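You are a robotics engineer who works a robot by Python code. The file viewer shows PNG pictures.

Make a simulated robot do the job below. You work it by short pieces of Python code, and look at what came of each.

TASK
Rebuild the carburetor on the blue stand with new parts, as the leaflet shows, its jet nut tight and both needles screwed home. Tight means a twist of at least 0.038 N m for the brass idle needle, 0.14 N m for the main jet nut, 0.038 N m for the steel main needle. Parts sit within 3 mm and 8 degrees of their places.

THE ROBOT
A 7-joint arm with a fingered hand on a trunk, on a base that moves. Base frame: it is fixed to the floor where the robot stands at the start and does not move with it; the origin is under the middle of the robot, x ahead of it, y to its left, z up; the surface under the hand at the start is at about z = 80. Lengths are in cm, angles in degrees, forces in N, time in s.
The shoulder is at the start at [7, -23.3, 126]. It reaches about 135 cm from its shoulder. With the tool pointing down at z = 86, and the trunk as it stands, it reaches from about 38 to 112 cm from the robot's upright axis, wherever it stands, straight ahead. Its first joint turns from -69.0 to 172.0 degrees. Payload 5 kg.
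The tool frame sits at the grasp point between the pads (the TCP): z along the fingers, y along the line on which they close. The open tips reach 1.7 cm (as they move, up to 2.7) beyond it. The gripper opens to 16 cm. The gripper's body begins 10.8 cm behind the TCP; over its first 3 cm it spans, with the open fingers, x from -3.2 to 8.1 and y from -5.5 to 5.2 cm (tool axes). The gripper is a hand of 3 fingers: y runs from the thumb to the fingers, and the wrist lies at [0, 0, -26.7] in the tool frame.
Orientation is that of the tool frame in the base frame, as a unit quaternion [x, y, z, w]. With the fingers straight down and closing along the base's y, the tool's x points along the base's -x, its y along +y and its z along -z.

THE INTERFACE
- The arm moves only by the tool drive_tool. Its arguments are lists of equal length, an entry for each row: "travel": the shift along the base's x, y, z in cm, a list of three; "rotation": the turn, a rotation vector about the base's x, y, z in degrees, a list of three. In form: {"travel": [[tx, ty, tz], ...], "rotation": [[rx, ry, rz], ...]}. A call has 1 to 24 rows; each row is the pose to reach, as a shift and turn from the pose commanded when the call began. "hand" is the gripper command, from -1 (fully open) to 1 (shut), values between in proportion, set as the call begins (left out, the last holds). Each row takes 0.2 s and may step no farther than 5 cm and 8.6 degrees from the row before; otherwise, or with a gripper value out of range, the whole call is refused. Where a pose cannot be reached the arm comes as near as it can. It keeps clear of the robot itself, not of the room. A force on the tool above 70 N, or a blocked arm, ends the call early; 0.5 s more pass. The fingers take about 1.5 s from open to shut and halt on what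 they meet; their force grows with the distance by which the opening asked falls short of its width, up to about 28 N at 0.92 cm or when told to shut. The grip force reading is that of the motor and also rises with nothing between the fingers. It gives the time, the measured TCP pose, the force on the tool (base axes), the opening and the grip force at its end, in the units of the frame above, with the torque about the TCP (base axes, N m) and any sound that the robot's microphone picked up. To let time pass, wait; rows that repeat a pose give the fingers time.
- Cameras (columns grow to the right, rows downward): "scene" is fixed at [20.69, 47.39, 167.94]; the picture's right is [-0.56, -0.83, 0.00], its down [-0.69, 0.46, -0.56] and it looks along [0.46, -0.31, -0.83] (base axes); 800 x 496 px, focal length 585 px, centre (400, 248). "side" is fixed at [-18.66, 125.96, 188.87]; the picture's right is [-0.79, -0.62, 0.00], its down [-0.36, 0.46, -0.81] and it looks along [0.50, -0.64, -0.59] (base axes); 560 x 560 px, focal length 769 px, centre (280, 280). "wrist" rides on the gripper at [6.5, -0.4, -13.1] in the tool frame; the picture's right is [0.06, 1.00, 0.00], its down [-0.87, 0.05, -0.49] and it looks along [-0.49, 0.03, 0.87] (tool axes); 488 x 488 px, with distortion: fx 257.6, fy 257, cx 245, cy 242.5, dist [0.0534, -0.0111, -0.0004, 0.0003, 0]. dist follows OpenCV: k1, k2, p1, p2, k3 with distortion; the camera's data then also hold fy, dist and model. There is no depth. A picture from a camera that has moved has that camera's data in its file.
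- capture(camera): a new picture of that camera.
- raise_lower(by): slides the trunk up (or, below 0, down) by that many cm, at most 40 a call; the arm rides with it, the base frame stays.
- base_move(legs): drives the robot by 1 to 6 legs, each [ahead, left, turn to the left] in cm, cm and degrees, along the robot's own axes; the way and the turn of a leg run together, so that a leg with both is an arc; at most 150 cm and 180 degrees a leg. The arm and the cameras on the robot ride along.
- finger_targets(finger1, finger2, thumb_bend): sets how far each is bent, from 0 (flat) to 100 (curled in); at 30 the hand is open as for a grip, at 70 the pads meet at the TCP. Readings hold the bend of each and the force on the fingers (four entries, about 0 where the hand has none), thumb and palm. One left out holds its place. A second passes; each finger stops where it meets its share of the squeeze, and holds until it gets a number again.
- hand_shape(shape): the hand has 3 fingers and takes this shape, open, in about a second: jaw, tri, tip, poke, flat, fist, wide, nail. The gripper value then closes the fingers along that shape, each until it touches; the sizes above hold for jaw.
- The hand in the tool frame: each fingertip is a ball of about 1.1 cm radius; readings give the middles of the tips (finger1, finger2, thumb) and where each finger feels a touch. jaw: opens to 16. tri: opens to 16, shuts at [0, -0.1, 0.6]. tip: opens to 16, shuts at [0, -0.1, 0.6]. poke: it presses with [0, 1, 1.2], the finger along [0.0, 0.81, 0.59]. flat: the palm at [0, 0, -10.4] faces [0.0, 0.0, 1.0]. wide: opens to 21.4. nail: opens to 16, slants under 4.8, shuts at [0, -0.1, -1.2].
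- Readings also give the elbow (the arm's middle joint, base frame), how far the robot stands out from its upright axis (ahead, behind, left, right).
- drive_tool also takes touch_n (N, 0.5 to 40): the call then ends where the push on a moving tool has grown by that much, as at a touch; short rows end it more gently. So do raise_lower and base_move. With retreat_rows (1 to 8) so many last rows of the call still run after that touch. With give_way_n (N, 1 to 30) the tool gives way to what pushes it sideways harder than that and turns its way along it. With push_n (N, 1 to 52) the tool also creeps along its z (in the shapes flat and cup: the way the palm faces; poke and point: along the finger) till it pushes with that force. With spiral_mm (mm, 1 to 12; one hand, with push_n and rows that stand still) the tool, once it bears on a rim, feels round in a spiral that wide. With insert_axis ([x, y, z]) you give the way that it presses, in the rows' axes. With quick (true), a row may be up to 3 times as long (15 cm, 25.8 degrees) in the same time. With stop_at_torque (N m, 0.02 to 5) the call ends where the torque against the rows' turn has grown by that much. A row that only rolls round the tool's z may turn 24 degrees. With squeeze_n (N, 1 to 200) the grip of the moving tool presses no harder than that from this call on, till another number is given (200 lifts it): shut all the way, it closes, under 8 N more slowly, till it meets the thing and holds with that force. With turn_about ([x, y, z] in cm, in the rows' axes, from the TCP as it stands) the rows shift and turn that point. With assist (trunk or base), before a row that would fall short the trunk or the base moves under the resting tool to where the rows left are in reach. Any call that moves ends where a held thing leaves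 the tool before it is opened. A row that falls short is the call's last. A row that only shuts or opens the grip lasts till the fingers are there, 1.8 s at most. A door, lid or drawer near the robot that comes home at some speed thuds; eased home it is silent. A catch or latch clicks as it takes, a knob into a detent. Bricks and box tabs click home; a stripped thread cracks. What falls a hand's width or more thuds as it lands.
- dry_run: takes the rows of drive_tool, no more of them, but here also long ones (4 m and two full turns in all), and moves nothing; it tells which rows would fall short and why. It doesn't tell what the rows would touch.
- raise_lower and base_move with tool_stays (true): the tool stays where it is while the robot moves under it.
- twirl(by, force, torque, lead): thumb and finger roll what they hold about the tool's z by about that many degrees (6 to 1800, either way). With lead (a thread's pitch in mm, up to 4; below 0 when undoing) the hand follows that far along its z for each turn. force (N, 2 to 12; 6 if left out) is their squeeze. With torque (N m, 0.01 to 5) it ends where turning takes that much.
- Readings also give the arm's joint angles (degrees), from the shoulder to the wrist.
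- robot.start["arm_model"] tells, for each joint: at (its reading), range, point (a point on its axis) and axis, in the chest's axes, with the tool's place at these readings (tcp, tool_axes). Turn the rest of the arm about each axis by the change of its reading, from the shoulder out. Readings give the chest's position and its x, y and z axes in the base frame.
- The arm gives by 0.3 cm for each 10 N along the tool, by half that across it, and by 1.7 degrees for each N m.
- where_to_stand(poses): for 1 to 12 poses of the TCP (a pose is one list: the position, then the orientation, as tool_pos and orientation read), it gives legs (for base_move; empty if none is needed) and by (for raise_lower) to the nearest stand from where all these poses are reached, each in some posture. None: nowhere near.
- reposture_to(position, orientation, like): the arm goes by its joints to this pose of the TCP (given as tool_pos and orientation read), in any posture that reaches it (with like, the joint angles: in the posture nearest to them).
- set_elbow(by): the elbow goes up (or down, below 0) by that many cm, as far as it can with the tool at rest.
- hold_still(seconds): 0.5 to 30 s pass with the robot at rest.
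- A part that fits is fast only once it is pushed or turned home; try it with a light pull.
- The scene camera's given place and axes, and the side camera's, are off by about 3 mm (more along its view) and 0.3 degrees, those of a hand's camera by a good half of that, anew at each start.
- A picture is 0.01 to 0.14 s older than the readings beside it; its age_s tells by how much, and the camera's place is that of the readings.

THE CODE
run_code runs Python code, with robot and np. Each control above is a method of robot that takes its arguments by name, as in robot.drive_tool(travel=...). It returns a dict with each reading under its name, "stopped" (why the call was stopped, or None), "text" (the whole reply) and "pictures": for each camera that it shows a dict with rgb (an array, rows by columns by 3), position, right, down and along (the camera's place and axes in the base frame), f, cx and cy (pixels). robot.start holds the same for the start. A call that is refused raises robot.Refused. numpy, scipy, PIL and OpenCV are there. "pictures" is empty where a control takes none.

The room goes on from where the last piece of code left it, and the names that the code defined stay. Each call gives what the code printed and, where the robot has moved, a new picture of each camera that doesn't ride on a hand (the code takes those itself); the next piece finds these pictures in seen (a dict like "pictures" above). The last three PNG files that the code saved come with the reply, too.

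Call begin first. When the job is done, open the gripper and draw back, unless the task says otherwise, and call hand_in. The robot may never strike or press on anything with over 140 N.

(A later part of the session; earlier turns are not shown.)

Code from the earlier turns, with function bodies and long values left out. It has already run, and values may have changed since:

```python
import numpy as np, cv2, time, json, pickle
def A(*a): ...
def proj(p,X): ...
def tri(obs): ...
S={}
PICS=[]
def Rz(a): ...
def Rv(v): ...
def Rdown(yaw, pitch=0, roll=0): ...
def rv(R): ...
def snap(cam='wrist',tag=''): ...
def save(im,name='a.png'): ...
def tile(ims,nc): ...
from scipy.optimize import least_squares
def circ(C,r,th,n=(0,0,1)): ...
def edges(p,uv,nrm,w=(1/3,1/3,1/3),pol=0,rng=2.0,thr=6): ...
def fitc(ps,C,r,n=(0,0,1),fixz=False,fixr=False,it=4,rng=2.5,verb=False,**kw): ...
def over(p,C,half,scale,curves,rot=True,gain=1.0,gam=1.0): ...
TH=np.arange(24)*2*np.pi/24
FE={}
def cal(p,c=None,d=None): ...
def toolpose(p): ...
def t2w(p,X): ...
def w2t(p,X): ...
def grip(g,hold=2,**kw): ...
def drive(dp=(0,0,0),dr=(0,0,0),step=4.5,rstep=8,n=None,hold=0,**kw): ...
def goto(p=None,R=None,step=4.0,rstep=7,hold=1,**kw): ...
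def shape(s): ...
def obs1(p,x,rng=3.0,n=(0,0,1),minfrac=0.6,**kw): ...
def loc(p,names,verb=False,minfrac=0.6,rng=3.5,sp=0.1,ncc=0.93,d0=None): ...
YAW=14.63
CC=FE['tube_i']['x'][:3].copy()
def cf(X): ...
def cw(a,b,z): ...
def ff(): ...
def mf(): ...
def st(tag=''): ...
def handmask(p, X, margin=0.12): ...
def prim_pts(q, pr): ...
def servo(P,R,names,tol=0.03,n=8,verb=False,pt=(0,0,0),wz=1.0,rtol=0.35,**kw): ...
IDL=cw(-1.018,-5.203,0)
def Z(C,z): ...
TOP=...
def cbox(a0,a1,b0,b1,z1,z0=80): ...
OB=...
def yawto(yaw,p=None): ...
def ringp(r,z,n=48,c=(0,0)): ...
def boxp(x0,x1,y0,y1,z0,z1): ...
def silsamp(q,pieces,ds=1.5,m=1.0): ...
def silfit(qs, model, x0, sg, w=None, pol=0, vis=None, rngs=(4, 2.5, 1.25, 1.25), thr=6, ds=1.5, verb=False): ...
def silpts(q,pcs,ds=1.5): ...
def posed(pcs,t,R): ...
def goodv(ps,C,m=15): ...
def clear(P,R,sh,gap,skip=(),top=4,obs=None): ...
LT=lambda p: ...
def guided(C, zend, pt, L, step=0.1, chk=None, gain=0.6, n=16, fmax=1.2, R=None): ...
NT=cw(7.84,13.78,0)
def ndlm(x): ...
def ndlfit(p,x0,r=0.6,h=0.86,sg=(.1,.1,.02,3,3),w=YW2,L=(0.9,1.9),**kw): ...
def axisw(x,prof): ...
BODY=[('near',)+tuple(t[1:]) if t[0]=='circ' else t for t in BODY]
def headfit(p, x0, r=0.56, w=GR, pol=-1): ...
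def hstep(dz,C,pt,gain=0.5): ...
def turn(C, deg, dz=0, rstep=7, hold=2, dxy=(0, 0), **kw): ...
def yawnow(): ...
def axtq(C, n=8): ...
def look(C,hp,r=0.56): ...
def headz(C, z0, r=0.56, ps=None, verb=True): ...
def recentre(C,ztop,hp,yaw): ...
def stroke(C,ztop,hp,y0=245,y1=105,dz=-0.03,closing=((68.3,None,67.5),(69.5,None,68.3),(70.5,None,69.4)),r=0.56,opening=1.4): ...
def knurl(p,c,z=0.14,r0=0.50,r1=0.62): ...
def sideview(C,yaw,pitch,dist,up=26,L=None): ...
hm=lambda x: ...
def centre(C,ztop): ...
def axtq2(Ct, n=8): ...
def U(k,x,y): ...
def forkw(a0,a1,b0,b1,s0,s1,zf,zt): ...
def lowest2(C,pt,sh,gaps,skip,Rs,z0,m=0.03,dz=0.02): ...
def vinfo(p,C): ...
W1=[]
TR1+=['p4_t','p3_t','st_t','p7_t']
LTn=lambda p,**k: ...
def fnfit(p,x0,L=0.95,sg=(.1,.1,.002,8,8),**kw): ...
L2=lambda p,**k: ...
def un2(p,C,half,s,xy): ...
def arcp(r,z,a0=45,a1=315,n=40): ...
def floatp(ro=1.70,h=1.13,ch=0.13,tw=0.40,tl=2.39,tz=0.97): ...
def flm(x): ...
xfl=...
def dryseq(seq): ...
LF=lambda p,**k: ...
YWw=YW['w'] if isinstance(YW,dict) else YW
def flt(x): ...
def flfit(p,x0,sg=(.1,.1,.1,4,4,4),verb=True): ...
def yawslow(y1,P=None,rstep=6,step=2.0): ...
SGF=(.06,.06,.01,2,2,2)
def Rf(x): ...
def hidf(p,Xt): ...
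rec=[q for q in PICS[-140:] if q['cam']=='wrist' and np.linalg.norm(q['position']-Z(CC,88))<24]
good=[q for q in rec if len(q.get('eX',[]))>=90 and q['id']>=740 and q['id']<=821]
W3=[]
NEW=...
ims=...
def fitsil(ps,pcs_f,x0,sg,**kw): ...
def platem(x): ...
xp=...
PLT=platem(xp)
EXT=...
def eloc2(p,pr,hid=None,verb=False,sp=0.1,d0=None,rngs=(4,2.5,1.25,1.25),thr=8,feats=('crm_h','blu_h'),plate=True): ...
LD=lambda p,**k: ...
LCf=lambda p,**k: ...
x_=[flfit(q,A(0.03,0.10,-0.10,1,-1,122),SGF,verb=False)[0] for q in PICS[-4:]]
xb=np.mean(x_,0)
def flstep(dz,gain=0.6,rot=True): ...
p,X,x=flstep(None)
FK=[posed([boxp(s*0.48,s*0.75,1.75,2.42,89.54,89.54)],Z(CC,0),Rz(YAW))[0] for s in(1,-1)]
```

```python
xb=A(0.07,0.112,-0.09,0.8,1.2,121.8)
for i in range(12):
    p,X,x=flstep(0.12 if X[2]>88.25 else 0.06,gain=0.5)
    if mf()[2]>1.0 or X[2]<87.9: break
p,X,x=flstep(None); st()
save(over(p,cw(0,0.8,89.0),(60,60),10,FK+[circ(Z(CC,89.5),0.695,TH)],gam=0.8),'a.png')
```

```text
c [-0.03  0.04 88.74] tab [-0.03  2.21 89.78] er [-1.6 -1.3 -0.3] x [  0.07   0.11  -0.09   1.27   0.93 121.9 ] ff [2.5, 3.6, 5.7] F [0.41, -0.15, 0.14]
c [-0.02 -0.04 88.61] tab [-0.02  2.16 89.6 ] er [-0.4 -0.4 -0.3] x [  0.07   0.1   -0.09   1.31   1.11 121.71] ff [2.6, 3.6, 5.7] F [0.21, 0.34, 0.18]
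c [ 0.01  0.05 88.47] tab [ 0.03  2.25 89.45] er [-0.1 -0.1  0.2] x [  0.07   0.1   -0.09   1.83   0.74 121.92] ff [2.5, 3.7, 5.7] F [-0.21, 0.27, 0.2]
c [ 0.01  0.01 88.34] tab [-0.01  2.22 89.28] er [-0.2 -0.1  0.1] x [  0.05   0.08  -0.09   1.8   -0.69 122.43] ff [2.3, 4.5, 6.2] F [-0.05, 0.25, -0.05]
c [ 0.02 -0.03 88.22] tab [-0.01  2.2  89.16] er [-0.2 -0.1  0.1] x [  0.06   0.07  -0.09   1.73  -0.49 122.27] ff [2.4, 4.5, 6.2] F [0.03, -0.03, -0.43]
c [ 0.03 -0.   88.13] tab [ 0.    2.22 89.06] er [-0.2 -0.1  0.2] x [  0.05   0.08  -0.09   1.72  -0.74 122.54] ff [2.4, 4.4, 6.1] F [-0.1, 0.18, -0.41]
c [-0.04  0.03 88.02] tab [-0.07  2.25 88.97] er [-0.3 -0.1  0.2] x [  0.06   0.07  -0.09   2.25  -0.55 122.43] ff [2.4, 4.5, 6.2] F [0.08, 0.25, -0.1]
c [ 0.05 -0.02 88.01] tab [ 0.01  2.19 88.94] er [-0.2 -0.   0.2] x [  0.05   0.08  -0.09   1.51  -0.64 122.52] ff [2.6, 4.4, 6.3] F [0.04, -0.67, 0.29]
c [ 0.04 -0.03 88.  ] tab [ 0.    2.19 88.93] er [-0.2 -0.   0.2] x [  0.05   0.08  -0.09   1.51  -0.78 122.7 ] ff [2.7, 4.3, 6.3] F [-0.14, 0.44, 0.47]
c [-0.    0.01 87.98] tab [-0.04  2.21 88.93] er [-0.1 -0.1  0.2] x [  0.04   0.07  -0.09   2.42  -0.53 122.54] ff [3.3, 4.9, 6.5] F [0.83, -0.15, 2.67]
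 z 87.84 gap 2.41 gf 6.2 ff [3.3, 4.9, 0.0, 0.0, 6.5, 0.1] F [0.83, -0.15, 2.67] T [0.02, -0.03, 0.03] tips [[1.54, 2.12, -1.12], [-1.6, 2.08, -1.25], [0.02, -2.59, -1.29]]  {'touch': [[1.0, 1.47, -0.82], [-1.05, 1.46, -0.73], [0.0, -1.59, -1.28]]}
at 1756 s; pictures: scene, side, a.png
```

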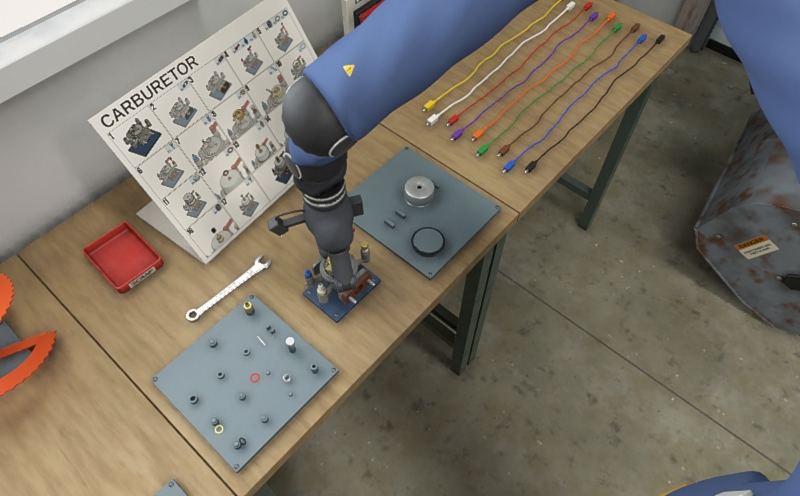

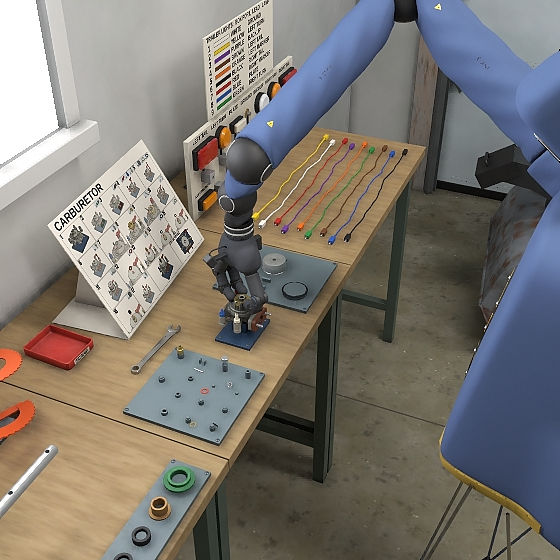

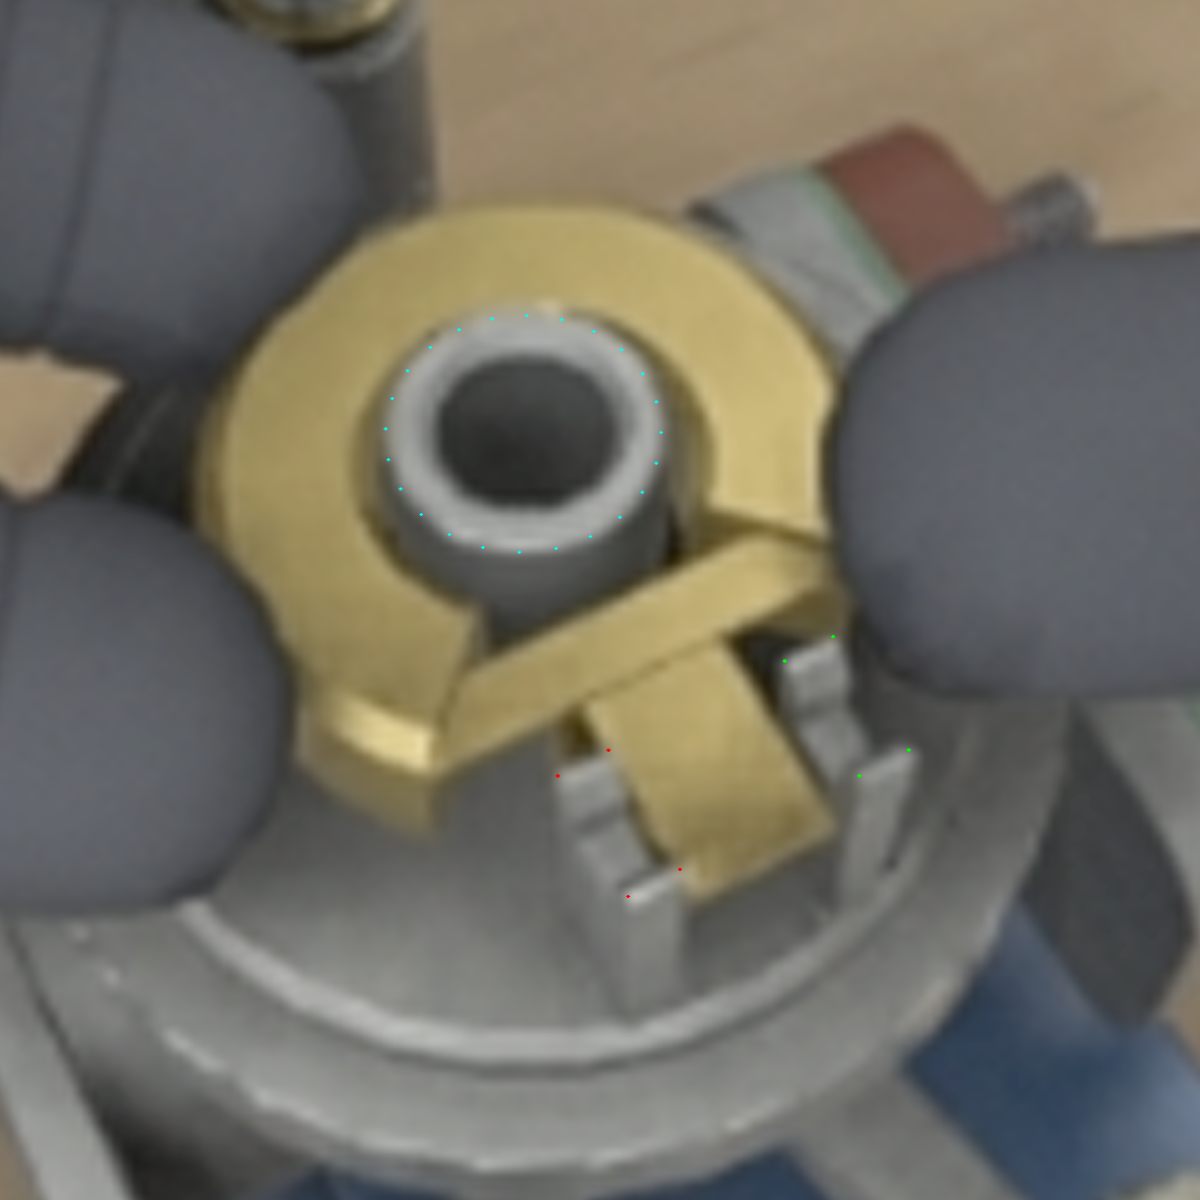

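```python
drive((0,0,0.05),hold=1); grip(3.3,hold=3); st()
p1=snap(); LD(p1)
drive((0,0,1.8),step=0.4); drive((0,0,3),step=1.5); yawslow(200); shape('tip'); grip(9)
OB['floatC']=('cyl',Z(CC,0),1.72,89.12,87.9)
DV2=[]
for yaw,pitch,d in((195,25,15.3),(105,25,14.5),(15,25,15.3),(-70,25,14.5)):
    p=sideview(Z(CC,88.5),yaw,pitch,d,up=24,L=LD)
    if p is not None: DV2.append(p)
xfc,inf=silfit([cal(q) for q in DV2+[p1]],flm,np.r_[Z(CC,87.96),0,0,YAW,xfl[6:]],[.1,.1,.1,3,3,3,0,0,0,0,0,0],w=YWw,pol=-1,rngs=(2.5,1.25,1.25),verb=True); print(cf(xfc[:3]))
save(tile([over(p,cw(0,0.7,88.6),55,7,[],gam=0.9) for p in DV2],2),'a.png')
```

```text
z 87.76 gap 3.24 gf 0.0 ff [0.0, 0.0, 0.0, 0.1, 0.0, 0.0] F [0.19, 0.23, 0.67] T [0.01, 0.02, 0.0] tips [[1.5, 2.74, -1.1], [-1.49, 2.71, -1.22], [-0.02, -2.89, -1.33]]  
TCP [-3.681 -0.3   92.635] [(1.49, 'idlN', 0)]
TCP [-0.308  4.086 91.945] [(2.67, 'bluN', 2)]
TCP [ 3.681  0.3   92.635] [(2.05, 'bluN', 0)]
TCP [ 0.663 -4.043 91.945] [(2.98, 'idlN', 2)]
silfit [68.632 27.491 88.01  -0.295  0.267 13.766  1.717  1.135  0.083  0.399  2.389  1.013] 
  sd [0.003 0.002 0.002 0.105 0.217 0.071 0.    0.    0.    0.    0.    0.   ] n 720 inl 470 med 0.27
[-0.072  0.028 88.01 ]
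at 1795 s; pictures: scene, side, a.png
```

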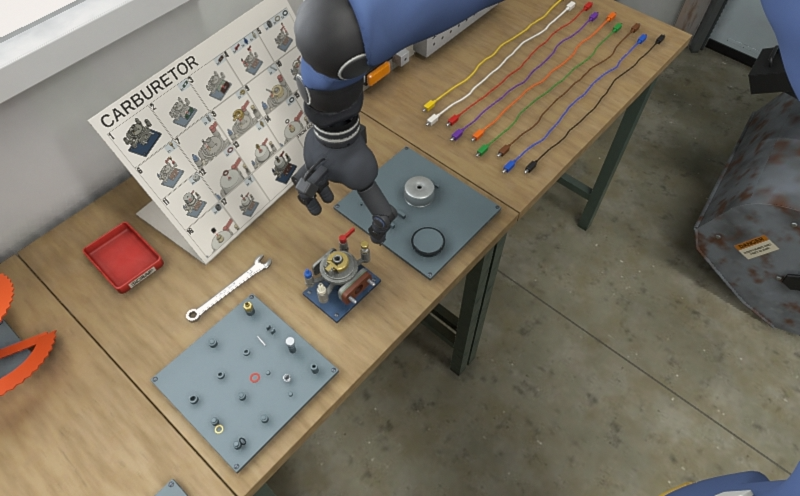

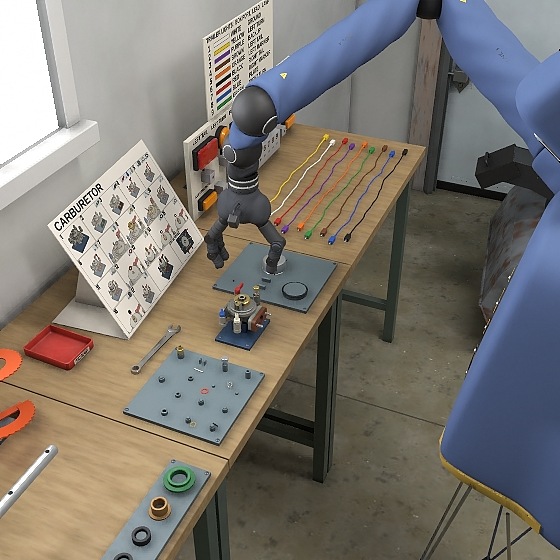

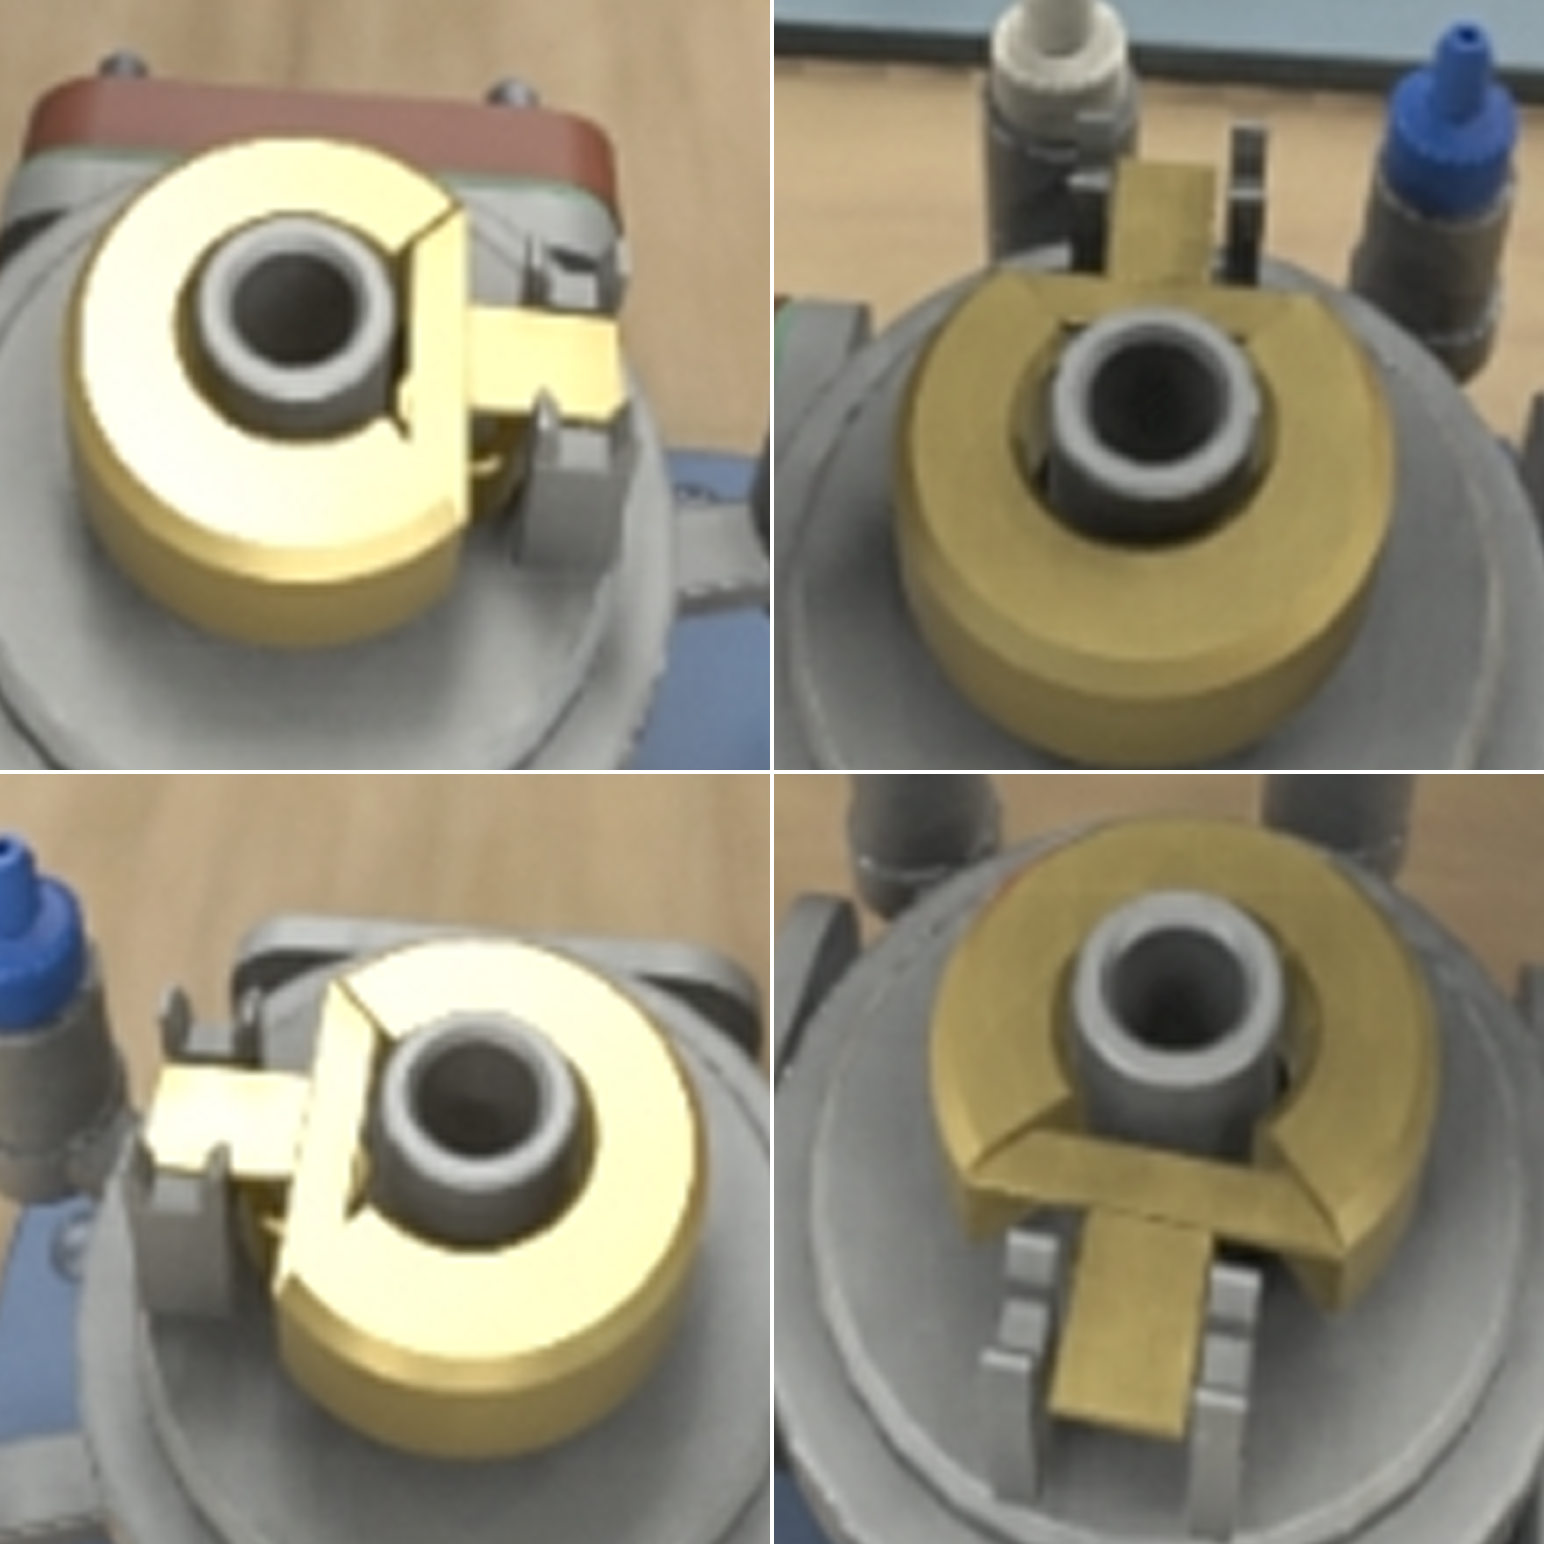

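```python
PNc=cw(2.4,16.1,81.0)
PV=[]
for yaw,pitch,d in((-70,20,17.0),(15,20,16.5),(105,20,17.0),(195,20,17.0)):
    p=sideview(PNc,yaw,pitch,d,up=22,L=LT)
    if p is not None: PV.append(p); loc(p,TR1,minfrac=0.6,verb=True)
save(tile([over(p,cw(2.5,15.5,81),55,7,[],gam=0.9) for p in PV],2),'a.png')
```

```text
TCP [ 2.888 13.364 86.07 ] [(0.1, 'steelN', 2)]
too close
TCP [ 5.398 16.353 85.627] [(2.14, 'nut', 2)]
loc [-0.021 -0.022  0.028  0.033 -0.142 -0.035] sd [0.008 0.012 0.01 ] t1s1:0.10 red_i:0.14 red_o:0.11 cH_i:0.70 p4_t:0.40 p3_t:0.14 st_t:0.33
TCP [ 2.152 18.868 86.07 ] [(2.27, 'sp2', 0)]
loc [-0.051 -0.047 -0.036 -0.027  0.056  0.056] sd [0.017 0.008 0.008] t1s0:0.20 t1s1:0.02 red_i:0.09 red_o:0.01 cH_i:0.14 p3_t:0.02 st_t:0.90 p7_t:0.50
TCP [-0.368 15.852 86.07 ] [(2.16, 'steelN', 1)]
loc [ 0.008  0.021  0.105 -0.035  0.05   0.047] sd [0.018 0.019 0.021] t1s3:0.20 red_i:0.03 red_o:0.04 p4_t:0.61 p3_t:0.60 st_t:0.71
at 1821 s; pictures: scene, side, a.png
```

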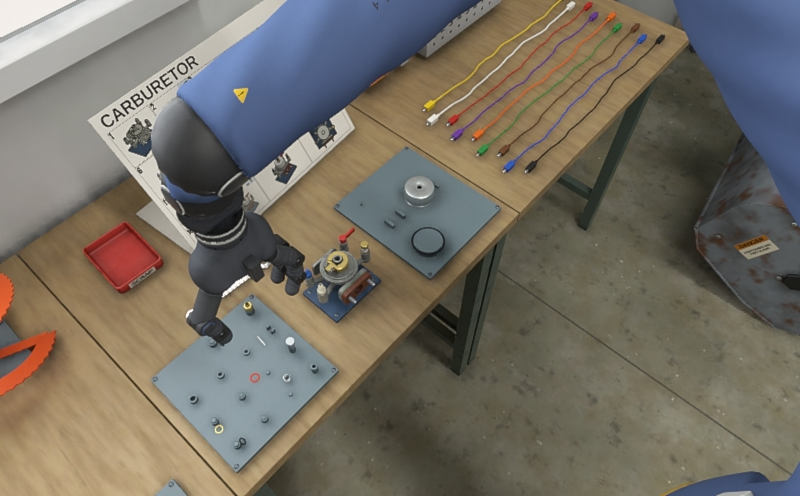

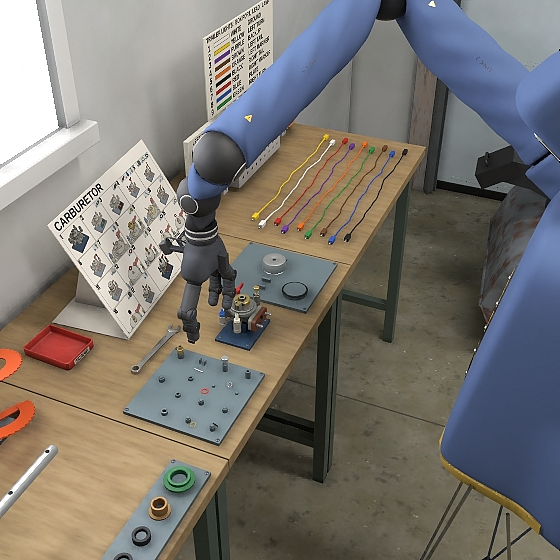

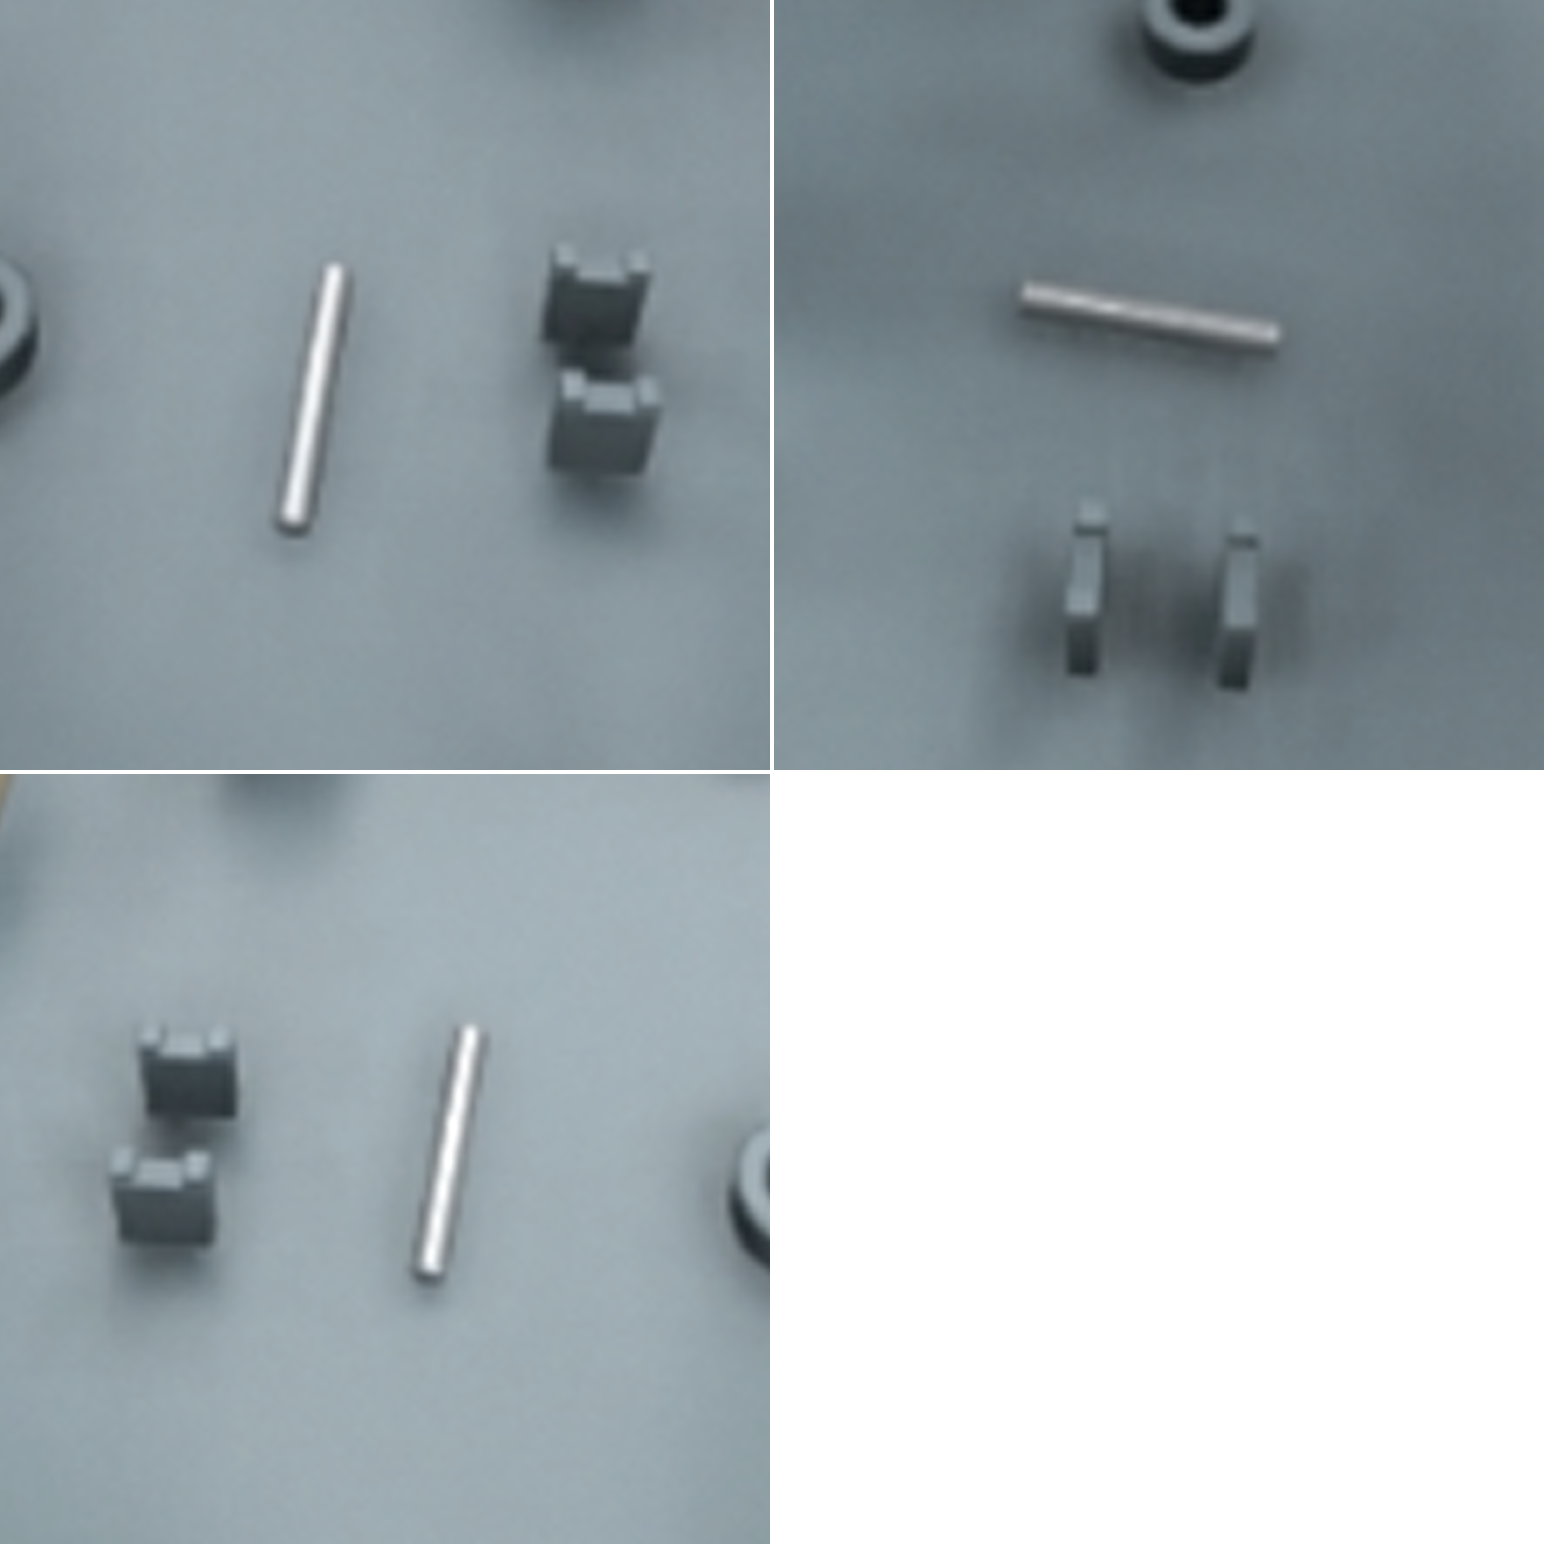

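```python
TR1.remove('st_t')
for q in PV: LT(q)
C0=cw(2.5,15.5,81)
def tr3(us): 
    X,e=tri([(cal(q),un2(q,C0,55,7,u)) for q,u in zip(PV,us) if u is not None]); return cf(X).round(2),np.abs(e).max()
print('end+a',tr3([(337,266),(1279-774,337),(429,1275-774)]),'end-a',tr3([(293,527),(1023-774,294),(472,1027-774)]))
print('cradle tops',tr3([(566,249),(1245-774,526),(199,1157-774)]),tr3([(649,383),(1083-774,603),(150,1033-774)]))
def pinp(L=2.2,r=0.12): return [np.r_[ringp(r,-L/2,16),ringp(r,L/2,16)][:,[2,0,1]]]
def pinm(x): return posed(pinp(x[5],x[6]),x[:3],Rz(x[3])@Rv([0,x[4],0]))
xpin,inf=silfit([cal(q) for q in PV],pinm,np.r_[cw(2.4,16.1,81.01),YAW-5,0,2.25,0.12],[.1,.1,.02,3,0,.1,.02],w=(0.7,0,-0.7),pol=-1,thr=2,rngs=(2.5,1.25,1.25),verb=True); print(cf(xpin[:3]),xpin[3]-YAW)
save(tile([over(q,xpin[:3],26,10,[X],gam=0.9) for q,X in zip(PV,inf['X'])],3),'a.png')
```

```text
end+a (array([ 3.48, 15.95, 81.07]), np.float64(0.22)) end-a (array([ 1.28, 16.17, 81.06]), np.float64(0.33))
cradle tops (array([ 3.18, 14.07, 82.07]), np.float64(1.01)) (array([ 2.11, 13.48, 82.04]), np.float64(0.6))
silfit [66.951 43.607 81.022  9.     0.     2.132  0.14 ] 
  sd [0.006 0.003 0.007 0.196 0.    0.013 0.002] n 136 inl 82 med 0.34
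[ 2.373 16.046 81.022] -5.63021930461688
at 1821 s; pictures: a.png
```

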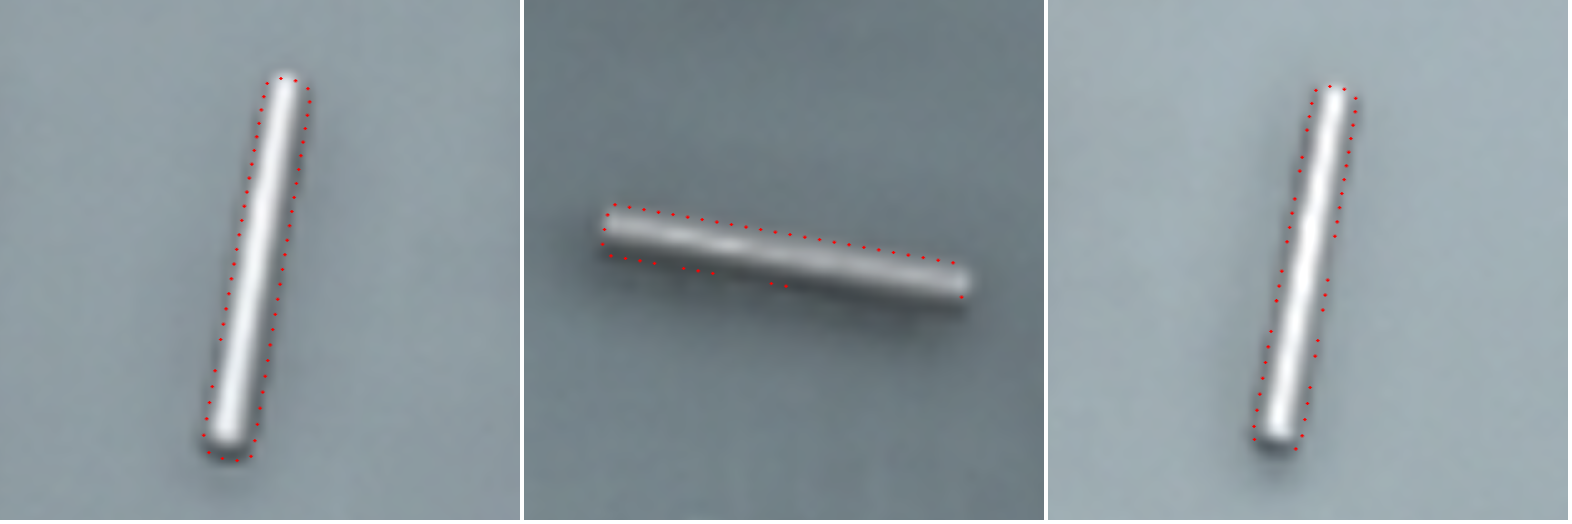

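```python
OB['cradle']=cbox(1.96,3.33,13.36,14.19,82.08)
print([k for k in OB]); PINC=Z(cw(2.38,16.05,0),0); pdir=YAW-5.65
sk=('tray1','bench')
print('cross'); 
for y in(pdir,pdir+180):
    R=Rdown(y); print(y,[clear(Z(PINC,80.9)-R@A(0,0,-0.11),R,'nail',g,skip=sk,top=2) for g in(-0.3,0.3)])
print('ends')
for side in(90,-90):
  for skew in(0,4,8,12,16):
    y=pdir+side-skew; R=Rdown(y)
    print(side,skew,'yaw %.0f'%y,[clear(Z(PINC,80.9)-R@A(0.78,0,-0.11),R,'nail',g,skip=sk,top=2) for g in(1.6,2.0)])
for side in(90,-90):
  for skew in(0,4,8,12,16):
    y=pdir+side+skew; R=Rdown(y)
    print('f2',side,skew,'yaw %.0f'%y,[clear(Z(PINC,80.9)-R@A(-0.78,0,-0.11),R,'nail',g,skip=sk,top=2) for g in(1.6,2.0)])
# the nut's size
NV_=goodv(W1+PV,Z(NT,83),25); print(len(NV_))
save(tile([over(q,Z(NT,82.6),38,5,[circ(Z(NT,z),0.76,TH) for z in(80.9,83.9)],gam=0.8) for q in NV_[:8]],4),'a.png')
```

```text
['barL', 'barR', 'bar3', 'lpeg', 'bowl', 'ped', 'scr', 'plate', 'flange', 'studL', 'studR', 'rim', 'deck', 'tube', 'seat', 'pCRM', 'pBLU', 'pIDL', 'nIDL', 'pLEV', 'nLEV', 'bflange', 'tray1', 'tray2', 'steelN', 'bench', 'leverC', 'hubC', 'p1', 'p2', 'p3', 'p4', 'p5', 'p6', 'p7', 'sp2', 'fnH', 'nut', 'cH', 'bH', 'cradle', 'crmC', 'crmN', 'bluC', 'bluN', 'idlS', 'idlW', 'brH', 'idlN', 'forkP', 'forkM', 'floatC']
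cross
8.98 [[(-0.91, 'cradle', 2), (0.43, 'fnH', 0)], [(-1.0, 'cradle', 2), (0.36, 'fnH', 0)]]
188.98 [[(-0.62, 'cradle', 0), (-0.15, 'fnH', 2)], [(-0.65, 'cradle', 0), (-0.26, 'fnH', 2)]]
ends
90 0 yaw 99 [[(0.19, 'steelN', 0), (0.3, 'p4', 1)], [(0.19, 'steelN', 0), (0.22, 'p4', 1)]]
90 4 yaw 95 [[(0.1, 'nut', 2), (0.27, 'fnH', 1)], [(0.08, 'nut', 2), (0.29, 'p4', 1)]]
90 8 yaw 91 [[(-0.25, 'nut', 2), (0.09, 'fnH', 1)], [(-0.28, 'nut', 2), (0.25, 'fnH', 1)]]
90 12 yaw 87 [[(-0.58, 'nut', 2), (-0.08, 'fnH', 1)], [(-0.62, 'nut', 2), (0.07, 'fnH', 1)]]
90 16 yaw 83 [[(-0.84, 'nut', 2), (-0.24, 'fnH', 1)], [(-0.9, 'nut', 2), (-0.1, 'fnH', 1)]]
-90 0 yaw -81 [[(-0.86, 'nut', 1), (-0.37, 'cradle', 1)], [(-0.96, 'nut', 1), (-0.17, 'cradle', 1)]]
-90 4 yaw -85 [[(-0.67, 'nut', 1), (-0.54, 'cradle', 1)], [(-0.72, 'nut', 1), (-0.35, 'cradle', 1)]]
-90 8 yaw -89 [[(-0.73, 'cradle', 1), (-0.33, 'nut', 1)], [(-0.53, 'cradle', 1), (-0.39, 'nut', 1)]]
-90 12 yaw -93 [[(-0.91, 'cradle', 1), (-0.41, 'nut', 0)], [(-0.71, 'cradle', 1), (-0.48, 'nut', 0)]]
-90 16 yaw -97 [[(-0.92, 'cradle', 1), (-0.68, 'nut', 0)], [(-0.82, 'cradle', 1), (-0.75, 'nut', 0)]]
f2 90 0 yaw 99 [[(-1.37, 'steelN', 0), (-0.9, 'nut', 2)], [(-1.36, 'steelN', 0), (-1.0, 'nut', 2)]]
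f2 90 4 yaw 103 [[(-1.59, 'steelN', 0), (-0.63, 'nut', 2)], [(-1.7, 'steelN', 0), (-0.7, 'nut', 2)]]
f2 90 8 yaw 107 [[(-1.48, 'steelN', 0), (-0.33, 'nut', 2)], [(-1.65, 'steelN', 0), (-0.37, 'nut', 2)]]
f2 90 12 yaw 111 [[(-1.31, 'steelN', 0), (-0.0, 'nut', 2)], [(-1.3, 'steelN', 0), (-0.02, 'nut', 2)]]
f2 90 16 yaw 115 [[(-1.02, 'steelN', 0), (-0.04, 'cradle', 0)], [(-1.05, 'steelN', 0), (0.15, 'cradle', 0)]]
f2 -90 0 yaw -81 [[(-0.68, 'nut', 1), (0.23, 'cradle', 1)], [(-0.72, 'nut', 1), (0.35, 'cradle', 1)]]
f2 -90 4 yaw -77 [[(-0.42, 'nut', 1), (0.32, 'fnH', 0)], [(-0.44, 'nut', 1), (0.49, 'cradle', 1)]]
f2 -90 8 yaw -73 [[(-0.1, 'nut', 1), (0.14, 'fnH', 0)], [(-0.11, 'nut', 1), (0.31, 'fnH', 0)]]
f2 -90 12 yaw -69 [[(-0.03, 'fnH', 0), (0.24, 'nut', 1)], [(0.13, 'fnH', 0), (0.22, 'nut', 1)]]
f2 -90 16 yaw -65 [[(-0.2, 'fnH', 0), (0.11, 'steelN', 2)], [(-0.05, 'fnH', 0), (0.12, 'steelN', 2)]]
11
at 1821 s; pictures: a.png
```

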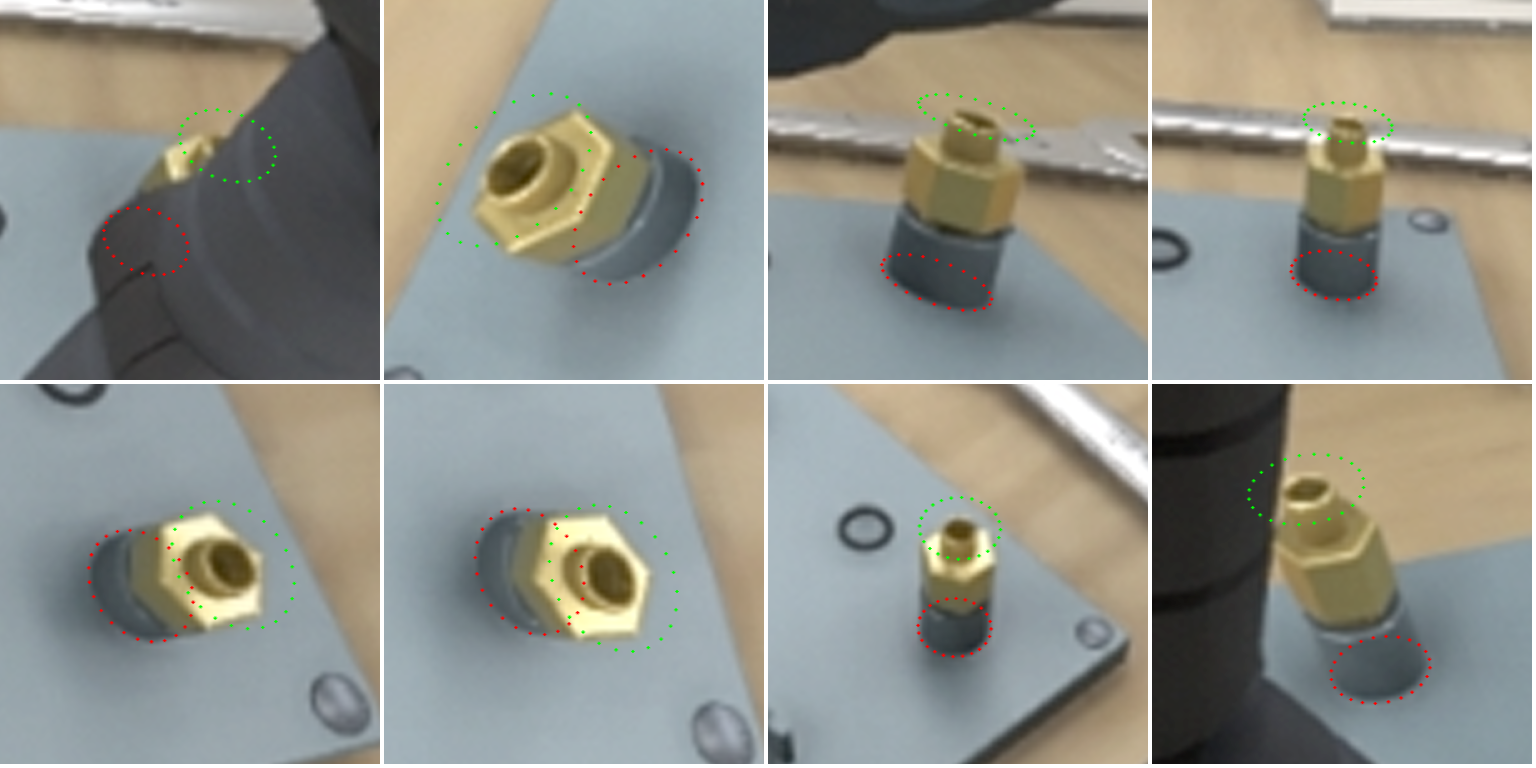

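```python
yP=pdir-90+11; RP=Rdown(yP); pp_=A(-0.78,0.01,-0.19)
print([clear(Z(PINC,81.02)-RP@pp_,RP,'nail',g,skip=sk,top=3) for g in(1.65,2.2)])
Rq=Rdown(YAW-90+11)
print(lowest2(cw(0,2.09,0),pp_,'nail',[1.65,2.1],(),[(0,Rq)],88.9,m=0.02,dz=0.01))
yawto(40); shape('nail'); grip(2.2)
yawto(yP,Z(PINC,90)-RP@pp_); goto(Z(PINC,85.2)-RP@pp_,RP,step=2); print(S['r']['joint angles'])
p=servo(Z(PINC,84.6),RP,LT,pt=pp_,tol=0.05,wz=0.3,n=3)
loc(p,TR1,minfrac=0.6,verb=True); st()
save(over(p,Z(PINC,81),(200,150),3.6,[silpts(cal(p),pinm(xpin))],gam=0.8),'a.png')
```

```text
[[(0.04, 'fnH', 0), (0.16, 'nut', 1), (0.58, 'steelN', 2)], [(0.13, 'nut', 1), (0.26, 'fnH', 0), (0.57, 'steelN', 2)]]
[(88.9, 0, 'floatC1')]
[105.4, 0.5, -109.3, 95.0, -69.8, 13.4, 163.8]
servo end [-0.051  0.027  0.03 ] [-0.012 -0.048  0.425] it 3 n 4
loc [ 0.049  0.038 -0.017  0.011 -0.022 -0.005] sd [0.016 0.016 0.016] red_i:0.05 red_o:0.07 p4_t:0.15 p3_t:0.03 p7_t:0.05
 z 84.41 gap 2.22 gf 0.0 ff [0.0, 0.0, 0.0, 0.0, 0.0, 0.0] F [-0.3, 0.0, 0.0] T [-0.03, -0.01, 0.02] tips [[1.51, 2.08, -1.21], [-1.49, 2.15, -1.12], [-0.08, -2.36, -1.4]]
at 1838 s; pictures: scene, side, a.png
```

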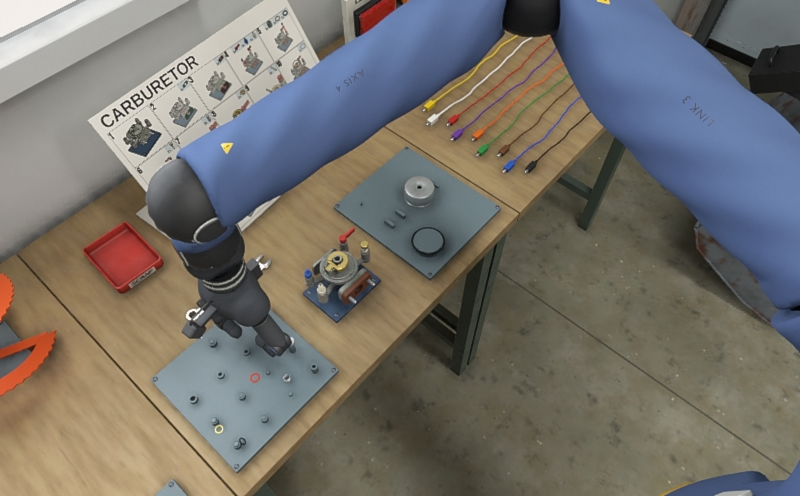

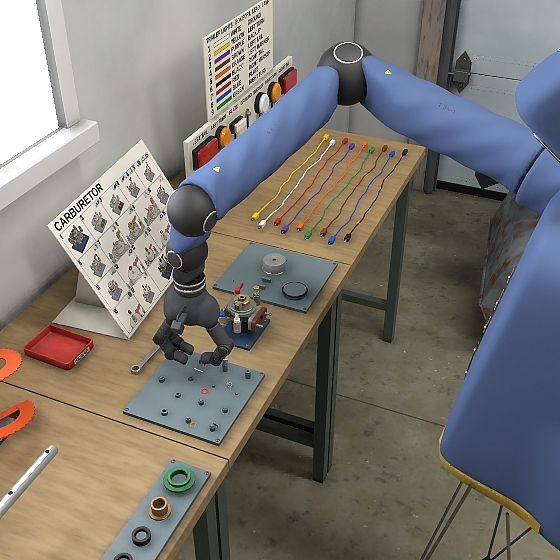

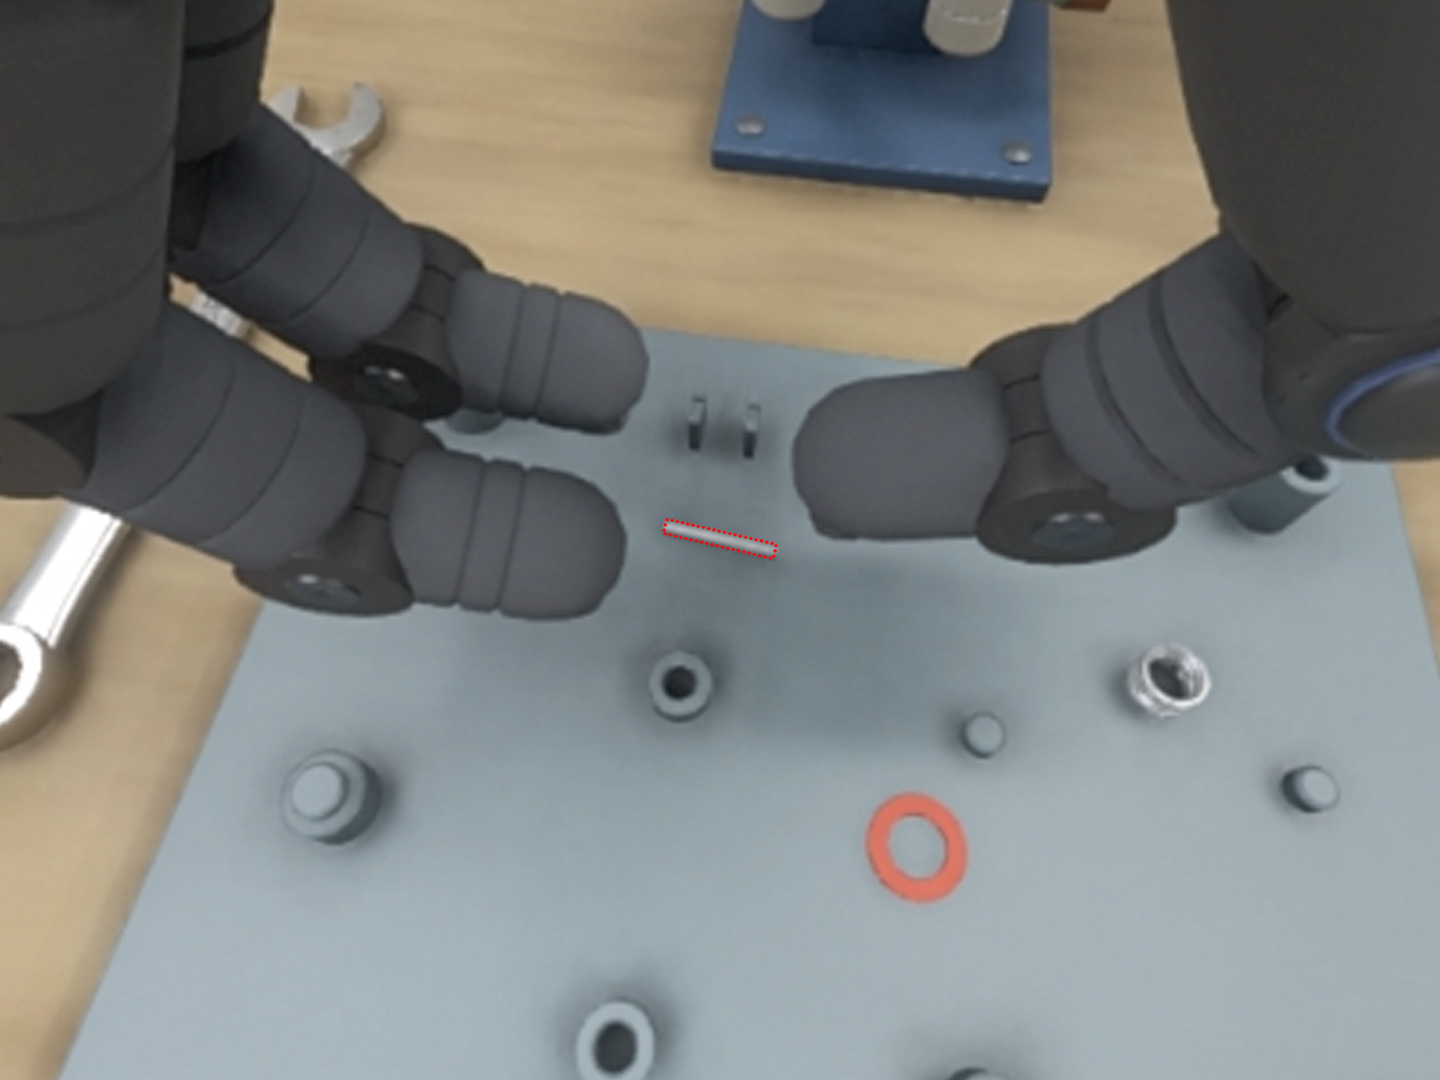

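```python
print(S['r']['elbow'])
log=guided(PINC,81.25,pp_,LT,step=0.45,gain=0.7,n=12,fmax=0.35)
p=log[-1]; st()
save(over(p,Z(PINC,81),(150,100),4.6,[silpts(cal(p),pinm(xpin))],gam=0.8),'a.png')
```

```text
[59.57, 4.01, 134.21]
z 84.57 e [-0.049  0.027] ff [0. 0. 0.] F [-0.3, 0.0, 0.0]  
z 84.14 e [ 0.014 -0.007] ff [0. 0. 0.] F [0.22, -0.31, -0.19]  
z 83.72 e [-0.007  0.037] ff [0. 0. 0.] F [0.17, 0.41, -0.56]  
z 83.27 e [-0.019 -0.035] ff [0. 0. 0.] F [0.23, 0.07, -0.16]  
z 82.85 e [-0.023 -0.01 ] ff [0.  0.1 0.1] F [0.24, -0.3, 0.11]  
z 82.39 e [0.005 0.014] ff [0.1 0.  0. ] F [-0.1, -0.34, -0.31]  
z 81.87 e [ 0.084 -0.016] ff [0.  0.1 0.1] F [0.01, 0.25, -0.16]  
z 81.45 e [-0.049  0.003] ff [0. 0. 0.] F [0.37, -0.11, -0.34]  
z 81.22 e [0.022 0.024] ff [0.  0.  0.1] F [-0.23, 0.06, 0.32]  
 z 80.96 gap 2.22 gf 0.0 ff [0.0, 0.0, 0.0, 0.0, 0.1, 0.0] F [-0.23, 0.06, 0.32] T [-0.03, 0.0, -0.04] tips [[1.51, 2.08, -1.21], [-1.49, 2.15, -1.12], [-0.08, -2.36, -1.4]]
at 1843 s; pictures: scene, side, a.png
```

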